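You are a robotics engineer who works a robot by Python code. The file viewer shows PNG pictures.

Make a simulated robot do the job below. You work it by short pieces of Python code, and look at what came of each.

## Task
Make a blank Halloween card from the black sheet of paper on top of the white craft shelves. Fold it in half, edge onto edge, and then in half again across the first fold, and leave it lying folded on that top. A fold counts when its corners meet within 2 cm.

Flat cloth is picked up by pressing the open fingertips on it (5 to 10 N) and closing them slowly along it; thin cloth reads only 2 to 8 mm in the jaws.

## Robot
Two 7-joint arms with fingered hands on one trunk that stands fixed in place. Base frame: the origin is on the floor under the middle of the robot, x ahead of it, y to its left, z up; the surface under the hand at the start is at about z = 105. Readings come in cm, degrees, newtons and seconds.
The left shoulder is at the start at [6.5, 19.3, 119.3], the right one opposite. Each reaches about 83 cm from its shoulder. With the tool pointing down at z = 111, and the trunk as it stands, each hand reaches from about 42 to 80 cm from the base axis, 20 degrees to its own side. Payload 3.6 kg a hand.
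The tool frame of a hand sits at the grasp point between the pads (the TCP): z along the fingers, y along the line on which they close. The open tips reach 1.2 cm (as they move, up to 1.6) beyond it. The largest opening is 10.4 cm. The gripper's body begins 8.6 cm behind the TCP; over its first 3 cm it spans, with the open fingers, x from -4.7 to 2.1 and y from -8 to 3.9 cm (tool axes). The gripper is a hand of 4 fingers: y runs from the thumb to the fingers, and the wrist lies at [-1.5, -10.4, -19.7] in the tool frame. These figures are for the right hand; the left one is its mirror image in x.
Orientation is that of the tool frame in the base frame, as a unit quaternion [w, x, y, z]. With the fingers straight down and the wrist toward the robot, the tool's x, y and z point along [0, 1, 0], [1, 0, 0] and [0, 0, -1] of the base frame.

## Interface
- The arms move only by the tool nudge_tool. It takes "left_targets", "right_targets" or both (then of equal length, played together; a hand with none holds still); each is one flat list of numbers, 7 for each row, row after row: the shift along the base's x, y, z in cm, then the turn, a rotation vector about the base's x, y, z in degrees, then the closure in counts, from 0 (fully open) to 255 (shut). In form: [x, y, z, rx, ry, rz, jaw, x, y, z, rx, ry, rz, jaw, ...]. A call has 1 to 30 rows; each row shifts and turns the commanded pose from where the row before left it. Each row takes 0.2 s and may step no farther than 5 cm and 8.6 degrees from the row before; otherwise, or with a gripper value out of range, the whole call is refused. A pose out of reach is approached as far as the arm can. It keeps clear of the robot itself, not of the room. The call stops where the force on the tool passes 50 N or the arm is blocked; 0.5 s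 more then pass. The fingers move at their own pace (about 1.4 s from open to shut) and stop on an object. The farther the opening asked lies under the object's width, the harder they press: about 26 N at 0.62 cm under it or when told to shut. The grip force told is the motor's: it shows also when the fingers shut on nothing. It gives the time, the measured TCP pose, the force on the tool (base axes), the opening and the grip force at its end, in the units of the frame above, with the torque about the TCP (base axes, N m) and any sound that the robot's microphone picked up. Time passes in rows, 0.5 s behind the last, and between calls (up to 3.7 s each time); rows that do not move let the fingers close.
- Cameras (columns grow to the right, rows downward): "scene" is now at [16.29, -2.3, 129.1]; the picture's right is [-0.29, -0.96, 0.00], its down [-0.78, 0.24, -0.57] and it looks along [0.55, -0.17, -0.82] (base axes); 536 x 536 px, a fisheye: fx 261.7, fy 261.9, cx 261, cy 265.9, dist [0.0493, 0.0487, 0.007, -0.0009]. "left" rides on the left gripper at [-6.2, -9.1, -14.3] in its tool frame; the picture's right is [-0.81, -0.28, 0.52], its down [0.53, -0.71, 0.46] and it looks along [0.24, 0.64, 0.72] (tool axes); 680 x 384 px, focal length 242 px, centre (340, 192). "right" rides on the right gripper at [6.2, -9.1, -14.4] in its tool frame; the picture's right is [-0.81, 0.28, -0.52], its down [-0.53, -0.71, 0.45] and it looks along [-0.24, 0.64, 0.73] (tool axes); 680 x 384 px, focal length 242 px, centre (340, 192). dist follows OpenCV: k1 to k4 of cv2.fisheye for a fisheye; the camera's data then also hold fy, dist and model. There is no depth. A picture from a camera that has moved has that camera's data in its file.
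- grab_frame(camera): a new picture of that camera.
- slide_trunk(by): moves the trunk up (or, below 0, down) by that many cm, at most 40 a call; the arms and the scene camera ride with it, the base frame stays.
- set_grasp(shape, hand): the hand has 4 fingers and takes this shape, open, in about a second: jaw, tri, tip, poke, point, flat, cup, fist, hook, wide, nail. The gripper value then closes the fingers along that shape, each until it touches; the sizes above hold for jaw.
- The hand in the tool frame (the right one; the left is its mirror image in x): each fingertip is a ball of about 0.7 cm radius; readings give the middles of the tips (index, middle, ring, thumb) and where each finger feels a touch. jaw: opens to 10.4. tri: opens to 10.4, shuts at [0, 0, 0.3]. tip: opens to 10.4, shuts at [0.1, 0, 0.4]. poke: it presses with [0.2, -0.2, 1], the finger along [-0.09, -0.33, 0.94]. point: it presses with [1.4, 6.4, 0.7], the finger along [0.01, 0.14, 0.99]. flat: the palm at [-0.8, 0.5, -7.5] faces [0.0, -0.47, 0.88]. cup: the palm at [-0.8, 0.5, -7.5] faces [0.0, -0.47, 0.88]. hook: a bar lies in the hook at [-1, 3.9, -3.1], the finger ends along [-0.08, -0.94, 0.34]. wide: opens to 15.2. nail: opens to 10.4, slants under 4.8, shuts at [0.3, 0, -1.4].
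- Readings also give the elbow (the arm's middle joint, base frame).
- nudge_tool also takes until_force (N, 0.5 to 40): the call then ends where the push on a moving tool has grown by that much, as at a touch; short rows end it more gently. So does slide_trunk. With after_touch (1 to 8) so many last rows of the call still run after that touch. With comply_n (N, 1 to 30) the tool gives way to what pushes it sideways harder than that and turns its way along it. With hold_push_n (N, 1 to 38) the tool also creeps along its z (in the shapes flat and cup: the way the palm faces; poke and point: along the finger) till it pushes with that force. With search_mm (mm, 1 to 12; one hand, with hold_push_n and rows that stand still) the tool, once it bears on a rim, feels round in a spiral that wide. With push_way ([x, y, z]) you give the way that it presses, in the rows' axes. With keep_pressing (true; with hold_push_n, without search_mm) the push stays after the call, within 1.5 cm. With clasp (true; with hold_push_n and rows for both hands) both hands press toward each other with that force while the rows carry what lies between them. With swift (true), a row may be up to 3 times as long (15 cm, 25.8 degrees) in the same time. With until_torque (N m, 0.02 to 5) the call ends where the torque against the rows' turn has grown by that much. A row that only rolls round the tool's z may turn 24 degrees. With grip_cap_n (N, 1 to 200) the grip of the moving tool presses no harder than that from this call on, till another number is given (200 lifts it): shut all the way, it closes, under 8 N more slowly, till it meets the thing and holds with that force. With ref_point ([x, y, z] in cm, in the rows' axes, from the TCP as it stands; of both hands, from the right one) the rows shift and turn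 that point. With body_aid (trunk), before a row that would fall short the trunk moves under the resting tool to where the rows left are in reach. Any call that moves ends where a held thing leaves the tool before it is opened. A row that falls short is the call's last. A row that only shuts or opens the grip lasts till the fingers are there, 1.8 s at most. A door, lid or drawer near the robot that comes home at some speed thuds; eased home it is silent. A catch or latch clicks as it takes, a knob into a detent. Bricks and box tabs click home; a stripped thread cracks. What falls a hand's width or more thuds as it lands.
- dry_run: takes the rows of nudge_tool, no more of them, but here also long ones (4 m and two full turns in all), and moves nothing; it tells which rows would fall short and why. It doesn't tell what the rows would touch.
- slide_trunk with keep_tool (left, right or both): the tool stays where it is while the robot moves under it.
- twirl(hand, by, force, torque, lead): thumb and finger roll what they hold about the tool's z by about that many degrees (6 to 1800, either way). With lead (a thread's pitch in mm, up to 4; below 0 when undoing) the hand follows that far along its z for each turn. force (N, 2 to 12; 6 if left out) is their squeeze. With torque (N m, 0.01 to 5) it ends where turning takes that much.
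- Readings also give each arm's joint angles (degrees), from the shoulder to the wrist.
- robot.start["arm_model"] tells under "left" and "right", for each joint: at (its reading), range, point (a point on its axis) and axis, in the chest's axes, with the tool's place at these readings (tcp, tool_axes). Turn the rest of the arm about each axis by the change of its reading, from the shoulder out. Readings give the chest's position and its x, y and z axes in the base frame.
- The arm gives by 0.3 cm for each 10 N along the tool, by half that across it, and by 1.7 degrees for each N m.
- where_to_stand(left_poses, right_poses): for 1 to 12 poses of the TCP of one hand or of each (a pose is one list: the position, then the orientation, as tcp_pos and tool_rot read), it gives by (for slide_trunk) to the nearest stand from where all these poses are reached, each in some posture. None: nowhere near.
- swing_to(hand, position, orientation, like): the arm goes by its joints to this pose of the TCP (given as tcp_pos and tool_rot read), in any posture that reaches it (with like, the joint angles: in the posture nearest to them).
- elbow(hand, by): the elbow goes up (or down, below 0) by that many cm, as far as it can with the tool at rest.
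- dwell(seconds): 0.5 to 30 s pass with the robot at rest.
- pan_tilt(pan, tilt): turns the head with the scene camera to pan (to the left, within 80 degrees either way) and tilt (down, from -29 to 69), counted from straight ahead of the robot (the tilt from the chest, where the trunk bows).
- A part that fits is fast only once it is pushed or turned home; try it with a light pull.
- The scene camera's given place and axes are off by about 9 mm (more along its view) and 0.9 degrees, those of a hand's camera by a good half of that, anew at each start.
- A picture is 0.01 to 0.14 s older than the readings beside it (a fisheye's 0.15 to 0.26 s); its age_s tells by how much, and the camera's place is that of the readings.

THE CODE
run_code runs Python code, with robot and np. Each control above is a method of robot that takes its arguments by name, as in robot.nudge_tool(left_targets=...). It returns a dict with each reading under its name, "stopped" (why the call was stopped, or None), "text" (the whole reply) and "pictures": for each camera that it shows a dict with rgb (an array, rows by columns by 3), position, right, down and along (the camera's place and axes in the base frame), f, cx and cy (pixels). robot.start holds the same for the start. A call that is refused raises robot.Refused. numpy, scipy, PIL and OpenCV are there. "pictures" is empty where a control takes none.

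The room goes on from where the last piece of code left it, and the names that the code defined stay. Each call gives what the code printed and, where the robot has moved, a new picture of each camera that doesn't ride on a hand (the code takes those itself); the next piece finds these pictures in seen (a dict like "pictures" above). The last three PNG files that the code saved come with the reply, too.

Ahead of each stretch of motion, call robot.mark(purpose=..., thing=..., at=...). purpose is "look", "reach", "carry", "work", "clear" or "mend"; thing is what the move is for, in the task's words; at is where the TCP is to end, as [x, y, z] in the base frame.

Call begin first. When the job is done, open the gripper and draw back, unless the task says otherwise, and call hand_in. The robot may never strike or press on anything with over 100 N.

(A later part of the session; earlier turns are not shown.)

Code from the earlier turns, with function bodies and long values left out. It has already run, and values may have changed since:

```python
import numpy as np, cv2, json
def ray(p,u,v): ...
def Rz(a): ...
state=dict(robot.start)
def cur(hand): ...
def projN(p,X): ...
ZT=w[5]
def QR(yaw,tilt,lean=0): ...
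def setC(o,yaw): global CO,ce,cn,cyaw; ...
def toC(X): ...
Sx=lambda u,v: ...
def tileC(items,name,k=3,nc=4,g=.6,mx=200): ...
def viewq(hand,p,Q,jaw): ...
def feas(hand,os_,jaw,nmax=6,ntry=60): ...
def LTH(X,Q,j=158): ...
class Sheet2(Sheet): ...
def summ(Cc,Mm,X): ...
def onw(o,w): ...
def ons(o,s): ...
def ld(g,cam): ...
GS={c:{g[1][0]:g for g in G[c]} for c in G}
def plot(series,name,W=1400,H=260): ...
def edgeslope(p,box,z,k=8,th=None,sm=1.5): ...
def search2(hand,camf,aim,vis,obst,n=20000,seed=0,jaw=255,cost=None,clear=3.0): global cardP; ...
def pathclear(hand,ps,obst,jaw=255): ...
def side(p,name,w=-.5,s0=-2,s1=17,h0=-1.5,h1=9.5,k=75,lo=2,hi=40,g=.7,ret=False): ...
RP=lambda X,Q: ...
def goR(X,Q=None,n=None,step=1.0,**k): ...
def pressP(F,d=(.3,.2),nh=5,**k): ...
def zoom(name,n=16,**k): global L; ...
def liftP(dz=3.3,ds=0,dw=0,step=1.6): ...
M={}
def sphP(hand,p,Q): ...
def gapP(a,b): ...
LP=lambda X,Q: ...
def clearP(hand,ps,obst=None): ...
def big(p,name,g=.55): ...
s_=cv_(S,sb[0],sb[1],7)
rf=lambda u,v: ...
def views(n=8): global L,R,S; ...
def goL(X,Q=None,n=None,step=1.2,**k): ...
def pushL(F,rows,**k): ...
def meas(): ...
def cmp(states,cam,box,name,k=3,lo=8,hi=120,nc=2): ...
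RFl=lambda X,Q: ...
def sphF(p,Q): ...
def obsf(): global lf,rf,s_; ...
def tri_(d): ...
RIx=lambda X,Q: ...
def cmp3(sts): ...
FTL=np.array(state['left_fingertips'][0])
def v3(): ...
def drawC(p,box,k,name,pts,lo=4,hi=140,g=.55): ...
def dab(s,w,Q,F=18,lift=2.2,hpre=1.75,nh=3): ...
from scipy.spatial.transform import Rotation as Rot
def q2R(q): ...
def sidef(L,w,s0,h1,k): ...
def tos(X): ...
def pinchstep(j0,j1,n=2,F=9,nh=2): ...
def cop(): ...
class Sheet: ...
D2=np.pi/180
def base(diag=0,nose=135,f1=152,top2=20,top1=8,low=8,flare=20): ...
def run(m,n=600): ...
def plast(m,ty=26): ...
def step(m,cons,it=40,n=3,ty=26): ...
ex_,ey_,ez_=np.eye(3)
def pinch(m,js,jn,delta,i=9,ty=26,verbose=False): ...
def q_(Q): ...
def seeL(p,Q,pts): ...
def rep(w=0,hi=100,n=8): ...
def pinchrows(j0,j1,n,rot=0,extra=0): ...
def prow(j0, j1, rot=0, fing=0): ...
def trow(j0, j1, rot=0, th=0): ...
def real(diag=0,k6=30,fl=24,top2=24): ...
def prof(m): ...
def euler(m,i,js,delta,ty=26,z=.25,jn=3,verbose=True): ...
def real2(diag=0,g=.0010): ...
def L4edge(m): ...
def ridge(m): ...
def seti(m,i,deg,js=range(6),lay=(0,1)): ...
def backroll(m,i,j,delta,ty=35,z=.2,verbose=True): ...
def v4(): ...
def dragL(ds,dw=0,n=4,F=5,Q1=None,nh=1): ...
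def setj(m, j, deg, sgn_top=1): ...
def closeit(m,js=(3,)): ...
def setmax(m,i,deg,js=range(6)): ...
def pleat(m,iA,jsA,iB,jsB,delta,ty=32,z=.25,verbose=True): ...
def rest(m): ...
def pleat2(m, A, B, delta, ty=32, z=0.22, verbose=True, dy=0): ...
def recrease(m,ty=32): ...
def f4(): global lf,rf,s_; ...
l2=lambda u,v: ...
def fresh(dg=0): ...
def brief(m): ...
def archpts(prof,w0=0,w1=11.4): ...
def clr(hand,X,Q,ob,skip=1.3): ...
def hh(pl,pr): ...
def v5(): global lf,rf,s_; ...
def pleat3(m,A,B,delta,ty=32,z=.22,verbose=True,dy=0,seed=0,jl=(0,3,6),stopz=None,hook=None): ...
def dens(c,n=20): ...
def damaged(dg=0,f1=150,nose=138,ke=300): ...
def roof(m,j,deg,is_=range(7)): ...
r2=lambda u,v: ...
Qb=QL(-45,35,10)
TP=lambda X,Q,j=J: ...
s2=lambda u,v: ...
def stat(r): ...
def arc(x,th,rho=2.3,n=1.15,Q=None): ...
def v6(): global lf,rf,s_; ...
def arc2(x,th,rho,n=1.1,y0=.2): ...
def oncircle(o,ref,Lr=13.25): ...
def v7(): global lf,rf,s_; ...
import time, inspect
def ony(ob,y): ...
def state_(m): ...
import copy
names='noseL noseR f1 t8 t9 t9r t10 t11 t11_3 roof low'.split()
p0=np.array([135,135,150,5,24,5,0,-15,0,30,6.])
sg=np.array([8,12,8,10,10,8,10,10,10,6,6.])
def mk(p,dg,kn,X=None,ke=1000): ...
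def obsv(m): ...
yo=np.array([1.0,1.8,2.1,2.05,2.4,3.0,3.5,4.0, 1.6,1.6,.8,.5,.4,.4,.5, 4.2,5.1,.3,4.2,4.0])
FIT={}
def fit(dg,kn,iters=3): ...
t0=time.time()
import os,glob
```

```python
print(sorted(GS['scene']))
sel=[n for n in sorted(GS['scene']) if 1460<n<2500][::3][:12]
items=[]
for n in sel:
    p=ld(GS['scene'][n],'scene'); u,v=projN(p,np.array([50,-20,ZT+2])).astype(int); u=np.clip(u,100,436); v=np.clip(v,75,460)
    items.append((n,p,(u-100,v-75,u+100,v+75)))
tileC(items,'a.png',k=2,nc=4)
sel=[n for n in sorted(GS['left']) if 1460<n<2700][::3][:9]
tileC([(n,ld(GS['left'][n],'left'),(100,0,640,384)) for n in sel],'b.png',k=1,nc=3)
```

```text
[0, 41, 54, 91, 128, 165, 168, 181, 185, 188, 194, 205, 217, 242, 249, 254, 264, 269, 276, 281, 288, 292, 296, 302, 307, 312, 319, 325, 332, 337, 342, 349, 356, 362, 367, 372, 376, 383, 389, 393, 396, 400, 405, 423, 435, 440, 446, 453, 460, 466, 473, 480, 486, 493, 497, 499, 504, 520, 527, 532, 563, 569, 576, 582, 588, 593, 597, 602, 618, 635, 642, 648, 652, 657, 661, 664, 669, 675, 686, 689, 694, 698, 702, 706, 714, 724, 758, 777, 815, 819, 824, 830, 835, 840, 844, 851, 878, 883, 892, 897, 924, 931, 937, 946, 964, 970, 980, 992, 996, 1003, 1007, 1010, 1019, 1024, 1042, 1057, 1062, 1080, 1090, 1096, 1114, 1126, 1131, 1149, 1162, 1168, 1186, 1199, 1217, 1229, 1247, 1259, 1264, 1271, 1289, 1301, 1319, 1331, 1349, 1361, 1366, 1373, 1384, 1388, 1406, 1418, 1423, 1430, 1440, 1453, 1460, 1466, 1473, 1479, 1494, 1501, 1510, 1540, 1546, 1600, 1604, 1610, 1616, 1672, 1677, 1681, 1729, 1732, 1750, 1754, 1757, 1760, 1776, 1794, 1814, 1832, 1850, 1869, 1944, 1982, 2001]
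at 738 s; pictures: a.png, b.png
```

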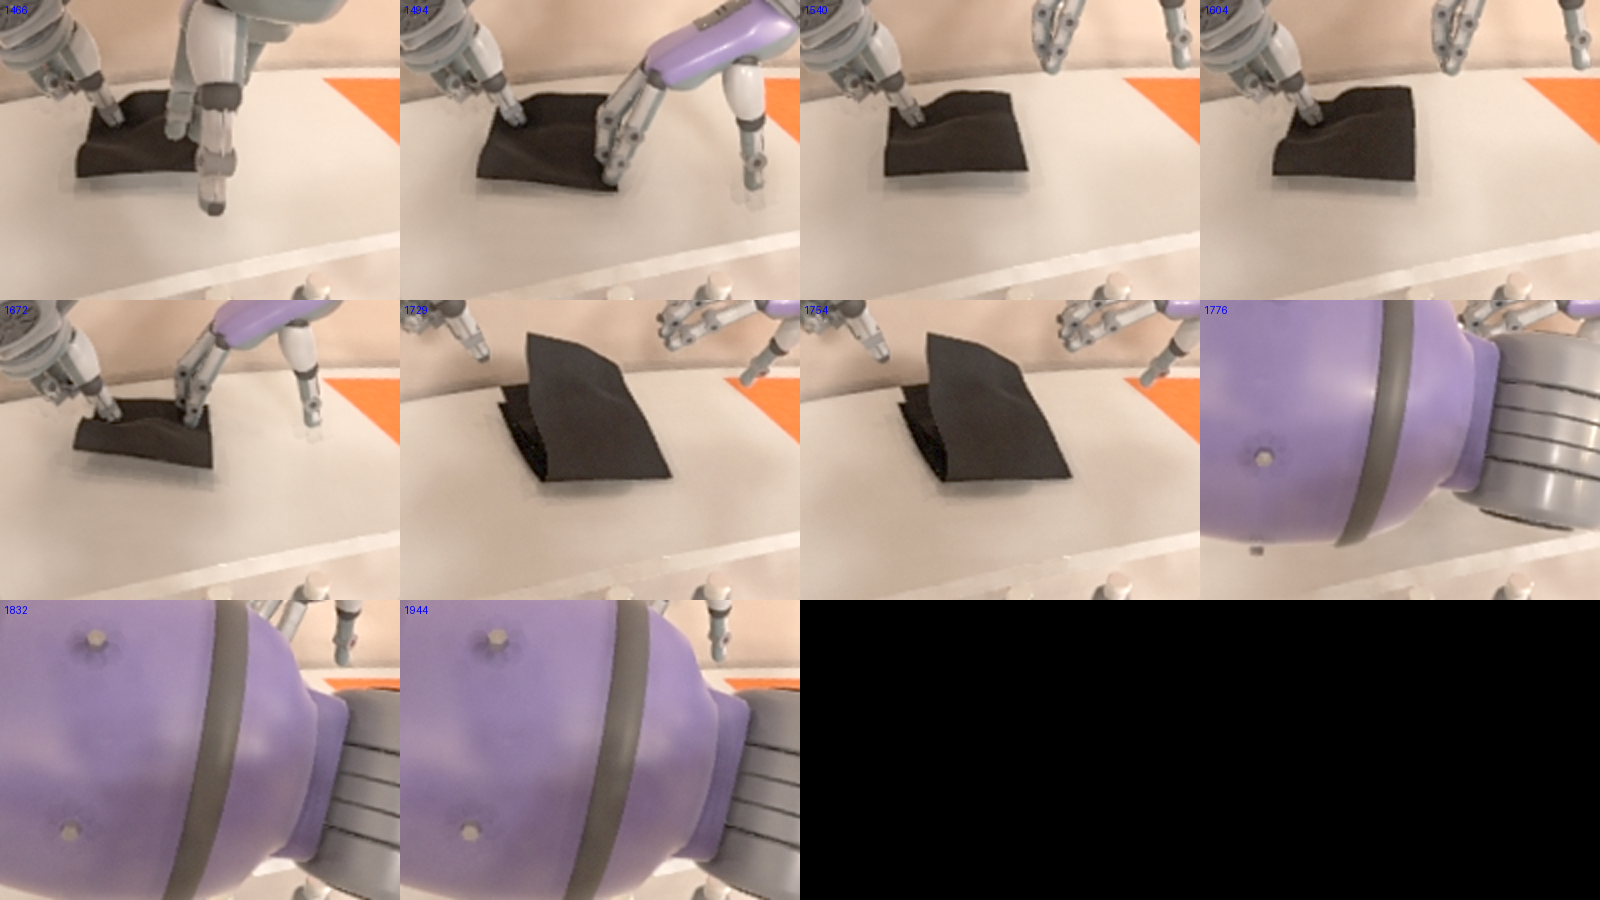

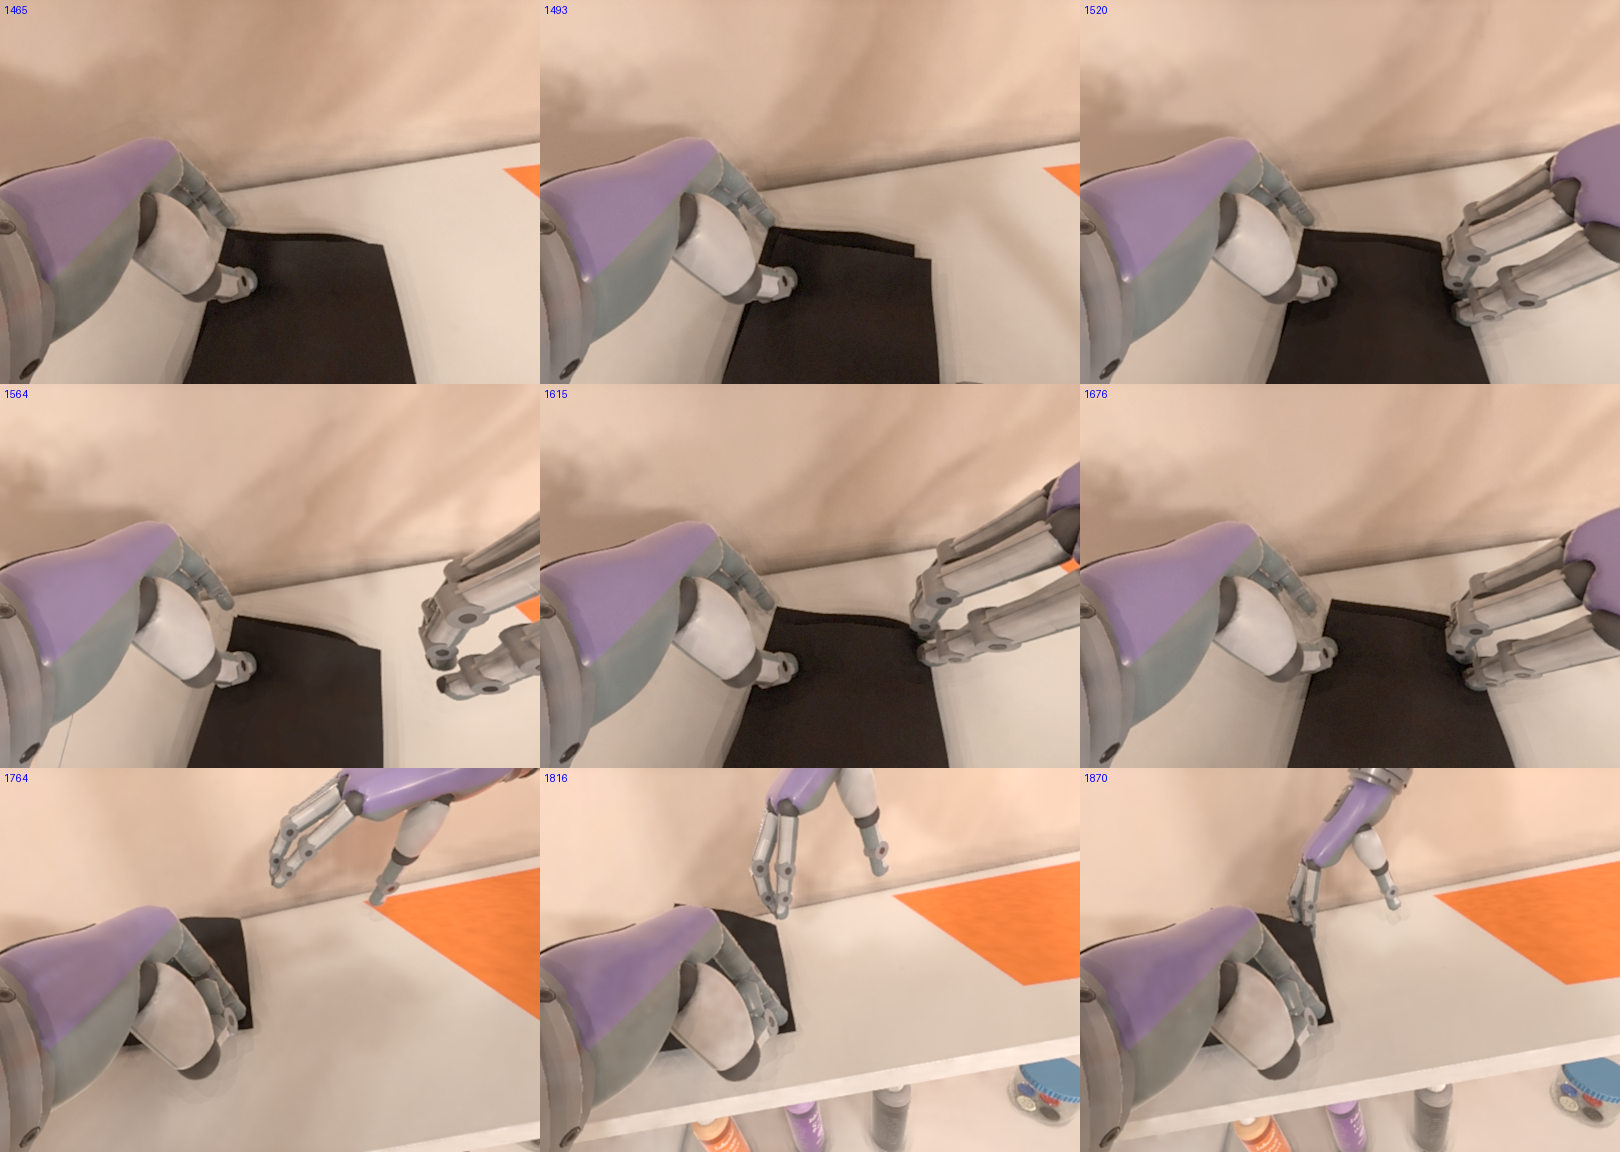

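```python
sel=[453,486,504,532,569,588,602,618,642,661,686,724]
items=[]
for n in sel:
    p=ld(GS['scene'][n],'scene'); u,v=projN(p,np.array([52,-18,ZT+2])).astype(int); u=np.clip(u,130,406); v=np.clip(v,90,440)
    items.append((n,p,(u-130,v-90,u+130,v+90)))
tileC(items,'a.png',k=2,nc=3)
```

```text
at 738 s; pictures: a.png
```

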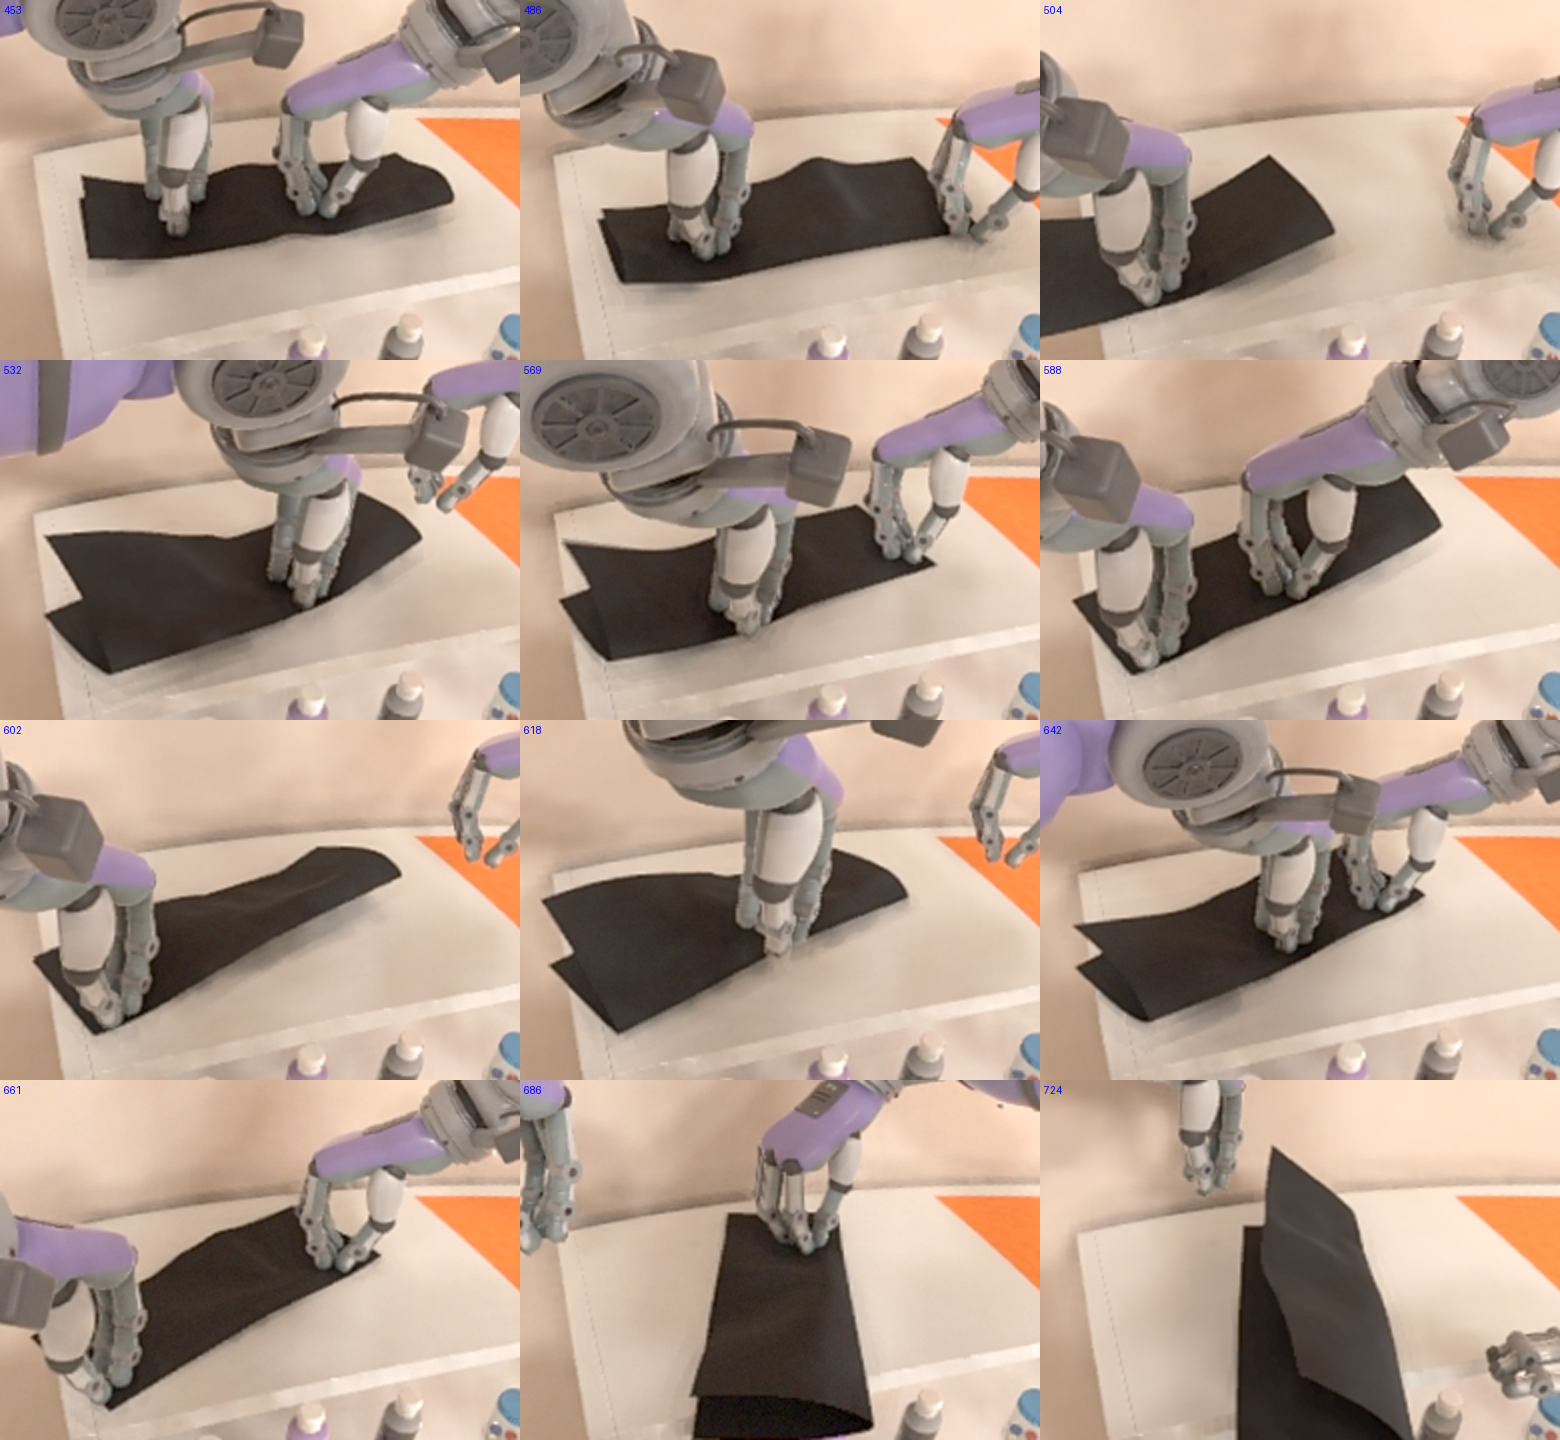

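```python
def plastY(m,ty):
    y=np.full(len(m.H),ty*D2); y[m.line_i(7)]=55*D2; y[m.line_j(6)]=50*D2
    ex=np.sign(m.dth)*np.maximum(np.abs(m.dth)-y,0); m.t0+=ex; return np.abs(ex).max()/D2
def stepY(m,cons,ty,it=30,n=3):
    m.cons=cons
    for _ in range(n):
        m.solve(it)
        if plastY(m,ty)<1: break
def linedrag(key,i0,js,deltas,ty,verbose=True,z=.25):
    p,X=FIT[key]; m=mk(p,key[0],key[1],X); m.solve(50)
    P0=m.P.copy(); vs=[m.id(i0,j) for j in js]; h0=[m.X[v,2] for v in vs]; nz=m.id(7,4)
    fix=[(nz,ex_,m.X[nz,0],1,False),(vs[0],ey_,m.X[vs[0],1],1,False),(nz,ey_,m.X[nz,1],1,False)]
    for f in (.5,1): stepY(m,[(v,-ez_,-(h+(z-h)*f),100,True) for v,h in zip(vs,h0)]+fix,ty)
    Xp=m.X.copy(); m.P=P0[P0[:,2]!=1]
    floor=[(m.id(k,j),ez_,Xp[m.id(14-k,j),2]*.5+.08,100,True) for k in range(8,15) for j in range(13)]
    lv=[m.id(k,jj) for k in (14-i0,15-i0) for j in js for jj in (j,12-j)]
    low=[(v,-ez_,-.12,100,True) for v in lv]+[(m.id(14-i0,j),e,Xp[m.id(14-i0,j)]@e,30,False) for j in js for e in (ex_,ey_)]
    hold=[(v,-ez_,-z,100,True) for v in vs]+[(vs[-1],ey_,Xp[vs[-1],1],10,False)]
    d=0
    for dl in deltas:
        while d<dl-1e-6:
            d=min(dl,d+.3); stepY(m,floor+low+hold+[(v,ex_,Xp[v,0]-d,30,False) for v in vs],ty)
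        F=[round(30*(m.X[v,0]-(Xp[v,0]-d))*.29,1) for v in vs]
        print('delta',dl,'F',F,'nose z',m.X[[m.id(7,j) for j in (0,3,6)],2].round(1))
        if verbose:
            for j in (0,3,6): print('   loaded j',j,[np.round(m.X[m.id(k,j)][[0,2]],1).tolist() for k in range(7,i0+2)])
        q=copy.deepcopy(m)
        for e in np.linspace(d,0,7)[1:-1]:
            q.cons=floor+low+hold+[(v,-ex_,-(Xp[v,0]-e),30,True) for v in vs]; q.solve(30)
        q.cons=floor; q.solve(100); q.P=P0; q.cons=[]; q.solve(300)
        print('  ',brief(q),'ridge side',[int(round(q.t0[q.line_i(i,(4,5))].mean()/D2)) for i in range(7,14)])
    return q
t0=time.time(); q=linedrag((0,1.),11,(1,5),(1.2,1.8,2.4,3.0),50); state_(q); print(time.time()-t0)
```

```text
delta 1.2 F [1.8, 0.3] nose z [ 1.7  1.  -0. ]
   loaded j 0 [[-4.8, 1.7], [-4.1, 1.7], [-3.5, 1.3], [-3.0, 0.5], [-2.4, 0.1], [-1.7, 0.4]]
   loaded j 3 [[-10.1, 1.0], [-9.5, 2.0], [-8.9, 2.0], [-8.2, 1.7], [-7.6, 1.4], [-7.0, 1.1]]
   loaded j 6 [[-15.2, -0.0], [-14.9, 1.6], [-14.2, 1.3], [-13.6, 0.5], [-12.9, 0.1], [-12.3, 0.1]]
   d14 3.89 (plan 0.7) d12 1.25 d34 2.56 d23 0.50 dr 3.64 max 5.1 L4 [137, 19, 21, -5, -18, 0, 0] ridge side [127, 4, 15, 0, 0, 0, 0]
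delta 1.8 F [2.1, 0.4] nose z [ 2.1  1.3 -0. ]
   loaded j 0 [[-4.8, 2.1], [-4.2, 1.9], [-3.7, 1.4], [-3.4, 0.5], [-2.9, 0.1], [-2.4, 0.4]]
   loaded j 3 [[-10.2, 1.3], [-9.7, 2.3], [-9.2, 2.3], [-8.7, 1.9], [-8.2, 1.6], [-7.6, 1.2]]
   loaded j 6 [[-15.2, -0.0], [-15.2, 1.8], [-14.6, 1.3], [-14.1, 0.5], [-13.5, 0.1], [-13.1, 0.1]]
   d14 3.45 (plan 0.7) d12 1.05 d34 2.30 d23 0.54 dr 3.13 max 4.6 L4 [137, 24, 21, -5, -18, 0, 0] ridge side [127, 19, 15, 0, 0, 0, 0]
delta 2.4 F [2.4, 0.5] nose z [ 2.4  1.5 -0. ]
   loaded j 0 [[-4.8, 2.4], [-4.3, 1.9], [-4.0, 1.4], [-3.8, 0.5], [-3.5, 0.1], [-3.0, 0.5]]
   loaded j 3 [[-10.2, 1.5], [-9.9, 2.6], [-9.5, 2.5], [-9.1, 2.1], [-8.7, 1.7], [-8.4, 1.3]]
   loaded j 6 [[-15.2, -0.0], [-15.5, 1.9], [-15.0, 1.3], [-14.5, 0.4], [-14.1, 0.1], [-13.8, 0.1]]
   d14 3.15 (plan 0.7) d12 0.93 d34 2.10 d23 0.59 dr 2.82 max 4.2 L4 [137, 29, 21, -5, -18, 0, 0] ridge side [127, 34, 15, 0, 0, 0, 0]
delta 3.0 F [2.5, 0.7] nose z [ 2.6  1.6 -0. ]
   loaded j 0 [[-4.8, 2.6], [-4.5, 2.0], [-4.3, 1.4], [-4.3, 0.4], [-4.0, 0.1], [-3.7, 0.5]]
   loaded j 3 [[-10.3, 1.6], [-10.1, 2.8], [-9.8, 2.6], [-9.6, 2.2], [-9.3, 1.8], [-9.1, 1.4]]
   loaded j 6 [[-15.3, -0.0], [-15.7, 1.9], [-15.4, 1.3], [-15.0, 0.4], [-14.7, 0.1], [-14.5, 0.1]]
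   d14 2.92 (plan 0.7) d12 0.83 d34 1.96 d23 0.61 dr 2.78 max 4.0 L4 [137, 34, 21, -5, -18, 0, 0] ridge side [127, 47, 15, 0, 0, 0, 0]
 L4 left [0.8, 1.8, 2.1, 1.8, 1.8, 2.3, 2.6, 2.8] 
 L3 left [0.8, 1.8, 1.9, 1.4, 1.1, 1.0, 0.9, 0.9] 
 ridge   [0.2, 1.7, 2.0, 2.2, 2.4, 2.6, 2.8, 3.0] 
 far L4  [2.8, 3.1, 3.5, 4.0, 3.7, 3.4, 3.0] far L3 [0.9, 1.2, 1.6, 2.1, 2.1, 2.4, 3.0] 
 nose    [0.8, 0.7, 0.6, 0.6, 0.4, 0.3, 0.2] far L1 [-0.0, 0.1, 0.3, 0.7, 0.2, 0.1, 0.4]
  d14 2.92 (plan 0.7) d12 0.83 d34 1.96 d23 0.61 dr 2.78 max 4.0 L4 [137, 34, 21, -5, -18, 0, 0]
16.339738845825195
at 738 s; pictures: none, as the robot has not moved
```

```python
def align(X):
    id_=lambda i,j:i*13+j
    d=X[id_(0,3)]-X[id_(7,3)]; a=np.arctan2(d[1],d[0]); Rm=Rz(-np.degrees(a)); Y=(X-np.r_[X[id_(0,0),:2],0])@Rm.T; return Y
for k in FIT: FIT[k]=(FIT[k][0],align(FIT[k][1]))
_mk=mk
src=inspect.getsource(linedrag).replace("m.solve(50)","m.solve(50); m.X=align(m.X)")
exec(src)
t0=time.time(); q=linedrag((0,1.),11,(1,5),(1.2,1.8,2.4,3.0),50); state_(q); print(time.time()-t0)
```

```text
delta 1.2 F [1.0, 0.9] nose z [ 0.  0. -0.]
   loaded j 0 [[-13.8, 0.0], [-12.6, 1.6], [-10.6, 1.9], [-8.9, 0.9], [-7.1, 0.1], [-5.1, 0.2]]
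   loaded j 3 [[-14.1, 0.0], [-12.9, 1.7], [-10.9, 2.1], [-9.0, 1.7], [-7.0, 1.4], [-5.1, 1.0]]
   loaded j 6 [[-14.2, -0.0], [-13.1, 1.6], [-11.1, 1.5], [-9.4, 0.6], [-7.4, 0.1], [-5.4, 0.1]]
   d14 3.98 (plan 0.7) d12 1.30 d34 2.61 d23 0.49 dr 3.75 max 5.2 L4 [137, 18, 21, -5, -18, 0, 0] ridge side [127, 1, 15, 0, 0, 0, 0]
delta 1.8 F [1.3, 1.0] nose z [ 0.  0. -0.]
   loaded j 0 [[-13.9, 0.0], [-13.0, 1.8], [-11.0, 2.2], [-9.3, 1.2], [-7.6, 0.1], [-5.7, 0.2]]
   loaded j 3 [[-14.1, 0.0], [-13.4, 1.9], [-11.4, 2.4], [-9.5, 2.0], [-7.5, 1.6], [-5.6, 1.2]]
   loaded j 6 [[-14.2, -0.0], [-13.7, 1.9], [-11.7, 1.5], [-10.0, 0.5], [-8.1, 0.1], [-6.1, 0.1]]
   d14 3.53 (plan 0.7) d12 1.10 d34 2.33 d23 0.54 dr 3.20 max 4.7 L4 [137, 24, 21, -5, -18, 0, 0] ridge side [127, 18, 15, 0, 0, 0, 0]
delta 2.4 F [1.4, 1.0] nose z [ 0.  0. -0.]
   loaded j 0 [[-13.9, 0.0], [-13.3, 1.9], [-11.4, 2.5], [-9.8, 1.3], [-8.2, 0.1], [-6.2, 0.2]]
   loaded j 3 [[-14.1, 0.0], [-13.9, 2.0], [-12.0, 2.6], [-10.0, 2.2], [-8.1, 1.7], [-6.1, 1.3]]
   loaded j 6 [[-14.2, -0.0], [-14.3, 2.0], [-12.3, 1.5], [-10.6, 0.5], [-8.7, 0.1], [-6.7, 0.1]]
   d14 3.15 (plan 0.7) d12 0.92 d34 2.10 d23 0.59 dr 2.83 max 4.2 L4 [137, 30, 21, -5, -18, 0, 0] ridge side [127, 34, 15, 0, 0, 0, 0]
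delta 3.0 F [1.5, 1.0] nose z [ 0.  0. -0.]
   loaded j 0 [[-13.9, 0.0], [-13.7, 2.0], [-11.8, 2.7], [-10.2, 1.5], [-8.9, 0.1], [-6.9, 0.1]]
   loaded j 3 [[-14.1, 0.0], [-14.3, 2.0], [-12.5, 2.7], [-10.6, 2.3], [-8.6, 1.8], [-6.7, 1.3]]
   loaded j 6 [[-14.2, -0.0], [-14.9, 1.9], [-12.9, 1.5], [-11.2, 0.4], [-9.3, 0.1], [-7.3, 0.1]]
   d14 2.90 (plan 0.7) d12 0.83 d34 1.94 d23 0.61 dr 2.76 max 4.0 L4 [137, 35, 21, -5, -18, 0, 0] ridge side [127, 48, 15, 0, 0, 0, 0]
 L4 left [0.8, 1.7, 2.0, 1.8, 1.7, 2.2, 2.5, 2.8] 
 L3 left [0.8, 1.7, 1.9, 1.4, 1.1, 1.0, 0.9, 0.9] 
 ridge   [0.2, 1.7, 2.0, 2.2, 2.4, 2.6, 2.8, 3.0] 
 far L4  [2.8, 3.1, 3.5, 4.0, 3.7, 3.4, 3.0] far L3 [0.9, 1.2, 1.6, 2.1, 2.1, 2.4, 3.0] 
 nose    [0.8, 0.7, 0.6, 0.5, 0.4, 0.3, 0.2] far L1 [-0.0, 0.1, 0.3, 0.7, 0.3, 0.2, 0.4]
  d14 2.90 (plan 0.7) d12 0.83 d34 1.94 d23 0.61 dr 2.76 max 4.0 L4 [137, 35, 21, -5, -18, 0, 0]
15.097888469696045
at 738 s; pictures: none, as the robot has not moved
```

```python
def trial(lab,fn,keys=((0,1.),(2,1.))):
    for key in keys:
        p,X=FIT[key]; m=mk(p,key[0],key[1],X); fn(m); m.solve(500); print(lab,key[0],brief(m).split(' L4')[0])
    return m
t0=time.time()
trial('now',lambda m:0)
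for a in (45,55,70): trial('roof %d'%a,lambda m:roof(m,3,a))
trial('roof 32 at j2,j4 too',lambda m:(roof(m,2,32),roof(m,4,32)))
trial('roof 32 at j4 too',lambda m:(roof(m,4,32)))
trial('roof 32 at j2 too',lambda m:(roof(m,2,32)))
for i in (9,10,11):
    for a in (35,55): trial('kink i%d %d'%(i,a),lambda m:m.seti(i,a))
print(time.time()-t0)
```

```text
now 0 d14 4.03 (plan 0.7) d12 1.33 d34 2.63 d23 0.49 dr 3.79 max 5.2
now 2 d14 4.14 (plan 0.4) d12 1.16 d34 2.95 d23 0.21 dr 3.01 max 5.0
roof 45 0 d14 1.58 (plan 0.6) d12 0.32 d34 1.32 d23 0.11 dr 1.83 max 3.6
roof 45 2 d14 1.02 (plan 0.2) d12 0.19 d34 0.93 d23 0.14 dr 1.01 max 3.4
roof 55 0 d14 0.63 (plan 0.3) d12 0.23 d34 0.39 d23 0.06 dr 1.39 max 3.4
roof 55 2 d14 0.32 (plan 0.1) d12 0.18 d34 0.24 d23 0.11 dr 0.84 max 3.1
roof 70 0 d14 0.49 (plan 0.2) d12 0.21 d34 0.29 d23 0.04 dr 1.27 max 3.9
roof 70 2 d14 0.32 (plan 0.1) d12 0.18 d34 0.23 d23 0.11 dr 0.81 max 3.8
roof 32 at j2,j4 too 0 d14 0.32 (plan 0.1) d12 0.10 d34 0.22 d23 0.04 dr 0.89 max 3.4
roof 32 at j2,j4 too 2 d14 0.23 (plan 0.0) d12 0.11 d34 0.16 d23 0.05 dr 0.62 max 3.6
roof 32 at j4 too 0 d14 0.47 (plan 0.1) d12 0.18 d34 0.30 d23 0.06 dr 0.88 max 2.7
roof 32 at j4 too 2 d14 0.33 (plan 0.1) d12 0.16 d34 0.24 d23 0.10 dr 0.61 max 3.0
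roof 32 at j2 too 0 d14 3.81 (plan 0.8) d12 0.81 d34 2.70 d23 0.71 dr 4.23 max 5.8
roof 32 at j2 too 2 d14 0.25 (plan 0.1) d12 0.17 d34 0.15 d23 0.08 dr 1.02 max 3.2
kink i9 35 0 d14 2.92 (plan 0.7) d12 0.83 d34 1.95 d23 0.74 dr 3.30 max 4.2
kink i9 35 2 d14 2.99 (plan 0.5) d12 0.54 d34 2.37 d23 0.60 dr 2.43 max 3.9
kink i9 55 0 d14 2.10 (plan 1.0) d12 0.32 d34 1.42 d23 1.16 dr 2.95 max 3.3
kink i9 55 2 d14 2.03 (plan 0.9) d12 0.14 d34 1.62 d23 1.14 dr 1.83 max 3.0
kink i10 35 0 d14 2.24 (plan 1.0) d12 0.54 d34 1.31 d23 1.14 dr 3.41 max 3.8
kink i10 35 2 d14 2.82 (plan 0.8) d12 0.44 d34 2.14 d23 1.01 dr 2.38 max 3.5
kink i10 55 0 d14 2.03 (plan 1.5) d12 0.20 d34 0.95 d23 1.74 dr 3.41 max 4.5
kink i10 55 2 d14 2.31 (plan 1.4) d12 0.13 d34 1.45 d23 1.74 dr 2.23 max 4.0
kink i11 35 0 d14 2.04 (plan 1.1) d12 0.82 d34 0.75 d23 1.07 dr 3.69 max 4.2
kink i11 35 2 d14 3.46 (plan 0.6) d12 0.81 d34 2.45 d23 0.86 dr 2.86 max 3.9
kink i11 55 0 d14 2.05 (plan 1.7) d12 0.51 d34 0.32 d23 1.75 dr 3.71 max 5.1
kink i11 55 2 d14 2.66 (plan 1.2) d12 0.53 d34 1.37 d23 1.72 dr 2.62 max 4.5
82.2914662361145
at 738 s; pictures: none, as the robot has not moved
```

```python
def roofpinch(key,i0,js,deltas,ty,verbose=True,z=.2,allL=False):
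    p,X=FIT[key]; m=mk(p,key[0],key[1],X); m.solve(50); m.X=align(m.X)
    vs=[m.id(i0,j) for j in js]; h0=[m.X[v,2] for v in vs]
    fix=[(v,ex_,m.X[v,0],1,False) for v in vs]+[(vs[0],ey_,m.X[vs[0],1],1,False)]
    for f in (.5,1): stepY(m,[(v,-ez_,-(h+(z-h)*f),100,True) for v,h in zip(vs,h0)]+fix,ty)
    Xp=m.X.copy(); W=Xp[vs[1],1]-Xp[vs[0],1]; print('pressed width',W.round(2),brief(m).split(' L4')[0])
    out=[m.id(i0,js[0]-1),m.id(i0,js[1]+1)] if js[0]>0 else []
    hold=[(v,-ez_,-z,100,True) for v in vs+out]+[(v,ex_,Xp[v,0],10,False) for v in vs]
    d=0; res=[]
    for dl in deltas:
        while d<dl-1e-6:
            d=min(dl,d+.4); stepY(m,hold+[(vs[0],ey_,Xp[vs[0],1]+d/2,60,False),(vs[1],ey_,Xp[vs[1],1]-d/2,60,False)],ty)
        F=round(60*(Xp[vs[0],1]+d/2-m.X[vs[0],1])*.29,1)
        print('delta',dl,'F',F,'loaded',brief(m).split(' L4')[0])
        if verbose:
            for i in (7,i0,14): print('   loaded i',i,[np.round(m.X[m.id(i,j)][[1,2]],1).tolist() for j in range(7)])
        q=copy.deepcopy(m)
        for e in np.linspace(d,0,5)[1:-1]:
            q.cons=hold+[(vs[0],-ey_,-(Xp[vs[0],1]+e/2)*-1*-1,0.001,True),(vs[0],ey_,Xp[vs[0],1]+e/2,30,True),(vs[1],-ey_,-(Xp[vs[1],1]-e/2),30,True)]; q.solve(30)
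        q.cons=[]; q.solve(400)
        print('   FREE',brief(q).split(' L4')[0],'crest L4',(q.t0[q.line_j(3,range(7,14))]/D2).round(0),'L1',(q.t0[q.line_j(3,range(7))]/D2).round(0),'feet',[int(q.t0[q.line_j(j,range(7,14))].min()/D2) for j in (1,2,4,5)]); res.append(q)
    return res,m
t0=time.time(); res,mL=roofpinch((0,1.),9,(1,5),(2.0,3.0,4.0),55); state_(res[-1]); print(time.time()-t0, mL.a,mL.b)
```

```text
pressed width 7.47 d14 1.45 (plan 0.2) d12 0.17 d34 1.26 d23 0.06 dr 0.97 max 2.3
delta 2.0 F 4.3 loaded d14 2.42 (plan 1.4) d12 0.04 d34 2.13 d23 0.39 dr 0.27 max 3.7
   loaded i 7 [[-0.2, 1.9], [1.6, 1.9], [3.4, 1.8], [5.3, 1.7], [7.0, 0.8], [8.7, 0.0], [10.6, -0.0]]
   loaded i 9 [[1.0, -0.0], [2.8, 0.4], [4.4, 1.3], [5.8, 2.6], [7.4, 1.5], [8.7, 0.2], [10.6, 0.0]]
   loaded i 14 [[0.9, 2.0], [2.6, 2.8], [4.4, 3.4], [6.3, 3.7], [7.8, 2.6], [9.4, 1.5], [10.9, 0.4]]
   FREE d14 3.17 (plan 0.5) d12 0.58 d34 2.54 d23 0.42 dr 3.14 max 4.4 crest L4 [30. 30. 30. 30. 30. 30. 30.] L1 [-30. -30. -30. -30. -30. -30. -30.] feet [0, 0, 0, 0]
delta 3.0 F 4.9 loaded d14 3.46 (plan 2.0) d12 0.08 d34 3.00 d23 0.61 dr 0.23 max 4.2
   loaded i 7 [[0.1, 1.9], [1.9, 2.2], [3.7, 2.2], [5.6, 2.1], [7.2, 1.1], [8.8, 0.0], [10.7, -0.0]]
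   loaded i 9 [[1.5, -0.0], [3.2, 0.5], [4.7, 1.6], [5.9, 3.1], [7.2, 1.8], [8.3, 0.2], [10.2, 0.0]]
   loaded i 14 [[-0.4, 2.8], [1.3, 3.6], [3.1, 4.2], [5.0, 4.1], [6.2, 2.6], [7.5, 1.3], [9.1, 0.2]]
   FREE d14 3.75 (plan 0.5) d12 0.76 d34 2.98 d23 0.30 dr 3.24 max 4.8 crest L4 [30. 40. 37. 32. 30. 30. 30.] L1 [-30. -30. -30. -30. -30. -30. -30.] feet [-8, 0, 0, 0]
delta 4.0 F 4.8 loaded d14 4.08 (plan 2.1) d12 0.13 d34 3.43 d23 0.89 dr 0.25 max 4.6
   loaded i 7 [[1.6, 1.7], [3.4, 2.2], [5.3, 2.3], [7.2, 2.2], [8.5, 1.1], [9.9, 0.0], [11.5, -0.0]]
   loaded i 9 [[1.9, -0.0], [3.7, 0.5], [5.1, 1.8], [6.1, 3.4], [7.0, 1.9], [7.8, 0.3], [9.4, 0.0]]
   loaded i 14 [[-3.6, 3.5], [-2.1, 4.2], [-0.5, 4.6], [1.1, 4.4], [1.9, 2.8], [3.0, 1.4], [4.2, 0.3]]
   FREE d14 3.87 (plan 0.5) d12 0.60 d34 3.30 d23 0.27 dr 3.01 max 4.7 crest L4 [30. 49. 46. 39. 30. 30. 30.] L1 [-30. -30. -30. -30. -30. -30. -30.] feet [-14, 0, 0, -2]
 L4 left [1.2, 1.7, 1.3, 2.2, 2.4, 2.9, 3.4, 3.8] 
 L3 left [1.2, 1.6, 1.0, 0.8, 0.6, 0.5, 0.5, 0.5] 
 ridge   [0.3, 1.1, 1.5, 1.8, 2.1, 2.4, 2.7, 3.1] 
 far L4  [3.8, 4.0, 4.3, 4.7, 4.2, 3.7, 3.1] far L3 [0.5, 1.0, 1.5, 2.3, 2.3, 2.6, 3.1] 
 nose    [1.2, 1.2, 1.1, 1.1, 0.8, 0.6, 0.3] far L1 [-0.0, 0.1, 0.3, 0.7, 0.2, -0.0, 0.1]
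  d14 3.87 (plan 0.5) d12 0.60 d34 3.30 d23 0.27 dr 3.01 max 4.7 L4 [136, 18, 2, -5, -18, 0, 0]
16.305981636047363 2.0 1.905
at 738 s; pictures: none, as the robot has not moved
```

```python
XC={}
for key in ((0,1.),(2,1.)):
    p,X=FIT[key]; m=mk(p,key[0],key[1],X); roof(m,3,55); m.solve(300); XC[key]=m.X.copy()
def trial2(lab,fn,hard=False):
    for key in XC:
        p=FIT[key][0].copy(); kn=1.
        if hard: p[0]=125; p[1]=120; p[2]=128; kn=1.3
        m=mk(p,key[0],kn,XC[key]); fn(m); m.solve(350); print(lab,'hard' if hard else '',key[0],brief(m).split(' L4')[0])
t0=time.time()
for hard in (False,True):
    trial2('as is',lambda m:0,hard)
    trial2('j3=50',lambda m:roof(m,3,50),hard)
    trial2('+j2=32',lambda m:roof(m,2,32),hard)
    trial2('+j4=20',lambda m:roof(m,4,20),hard)
    trial2('+j4=32',lambda m:roof(m,4,32),hard)
    trial2('+j4=45',lambda m:roof(m,4,45),hard)
print(time.time()-t0)
```

```text
as is  0 d14 2.72 (plan 0.5) d12 0.71 d34 1.95 d23 0.42 dr 2.90 max 4.0
as is  2 d14 0.55 (plan 0.2) d12 0.22 d34 0.47 d23 0.14 dr 1.09 max 3.0
j3=50  0 d14 0.72 (plan 0.4) d12 0.27 d34 0.45 d23 0.06 dr 1.54 max 3.4
j3=50  2 d14 0.46 (plan 0.2) d12 0.21 d34 0.36 d23 0.12 dr 0.99 max 3.2
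+j2=32  0 d14 0.31 (plan 0.1) d12 0.14 d34 0.16 d23 0.03 dr 1.46 max 3.0
+j2=32  2 d14 0.21 (plan 0.1) d12 0.15 d34 0.12 d23 0.08 dr 0.96 max 3.0
+j4=20  0 d14 1.22 (plan 0.6) d12 0.36 d34 0.90 d23 0.08 dr 1.76 max 3.3
+j4=20  2 d14 0.46 (plan 0.2) d12 0.21 d34 0.32 d23 0.10 dr 0.82 max 2.9
+j4=32  0 d14 0.47 (plan 0.1) d12 0.18 d34 0.30 d23 0.06 dr 0.88 max 2.7
+j4=32  2 d14 0.31 (plan 0.1) d12 0.16 d34 0.23 d23 0.10 dr 0.61 max 3.0
+j4=45  0 d14 0.49 (plan 0.1) d12 0.17 d34 0.33 d23 0.07 dr 0.85 max 3.1
+j4=45  2 d14 0.33 (plan 0.1) d12 0.15 d34 0.25 d23 0.10 dr 0.58 max 3.3
as is hard 0 d14 3.37 (plan 0.6) d12 0.91 d34 2.40 d23 0.67 dr 2.84 max 4.6
as is hard 2 d14 3.62 (plan 0.5) d12 0.90 d34 2.63 d23 0.65 dr 2.84 max 4.8
j3=50 hard 0 d14 1.63 (plan 1.0) d12 0.57 d34 1.06 d23 0.18 dr 2.07 max 4.0
j3=50 hard 2 d14 4.02 (plan 0.9) d12 1.10 d34 3.11 d23 0.36 dr 2.28 max 5.3
+j2=32 hard 0 d14 2.22 (plan 1.0) d12 0.68 d34 1.49 d23 0.45 dr 2.56 max 4.2
+j2=32 hard 2 d14 1.42 (plan 0.2) d12 0.26 d34 1.32 d23 0.18 dr 1.62 max 3.8
+j4=20 hard 0 d14 3.05 (plan 0.9) d12 0.82 d34 2.21 d23 0.65 dr 2.92 max 4.3
+j4=20 hard 2 d14 4.92 (plan 0.7) d12 1.37 d34 3.57 d23 0.56 dr 3.25 max 5.8
+j4=32 hard 0 d14 3.30 (plan 1.2) d12 0.87 d34 2.48 d23 0.53 dr 3.09 max 4.6
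+j4=32 hard 2 d14 2.13 (plan 0.5) d12 0.32 d34 1.85 d23 0.24 dr 1.14 max 3.7
+j4=45 hard 0 d14 1.10 (plan 0.2) d12 0.33 d34 0.74 d23 0.14 dr 1.29 max 3.4
+j4=45 hard 2 d14 1.29 (plan 0.2) d12 0.36 d34 0.87 d23 0.25 dr 0.97 max 3.5
60.471131324768066
at 738 s; pictures: none, as the robot has not moved
```

```python
v7()
def plane(a,b):
    o,d1=ray(*a); _,d2=ray(*b); n=np.cross(d1,d2); return n/np.linalg.norm(n),o
n1,o1=plane(s_(933,523),s_(770,160)); n2,o2=plane(rf(712,858),rf(755,708))
for x in (48,52,56,60.5):
    yz=np.linalg.solve([n1[1:],n2[1:]],[n1@o1-n1[0]*x,n2@o2-n2[0]*x]); print(x,yz.round(2))
setC([61.97,-5.32,ZT],-3.7); print({k:toC(M[k]).tolist() for k in ('nl','nr','c4','crest')})
p,Qc=cur('right'); print(Rot.from_matrix(Qc@QR(0,0,20).T).as_rotvec(degrees=True).round(2), state['right_joint angles'],state['left_joint angles'])
print('left finger dir',(Qb@np.array([.09,-.33,.94])).round(2), FTL)
```

```text
48 [-15.64 105.13]
52 [-15.84 105.8 ]
56 [-16.05 106.47]
60.5 [-16.28 107.22]
{'nl': [13.26, 0.01, 1.09], 'nr': [13.22, 11.2, 0.35], 'c4': [0.19, 0.07, 4.09], 'crest': [0.5, 5.41, 5.23]}
[-0.05  0.51 -1.47] [-23.3, 129.9, 63.0, 111.4, 89.7, -52.7, 72.1] [129.4, 50.3, -122.1, 96.7, -129.1, -7.3, -126.1]
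left finger dir [ 0.13 -0.25 -0.96] [-0.18  0.09  0.25]
at 738 s; pictures: s.png, r.png, l.png
```

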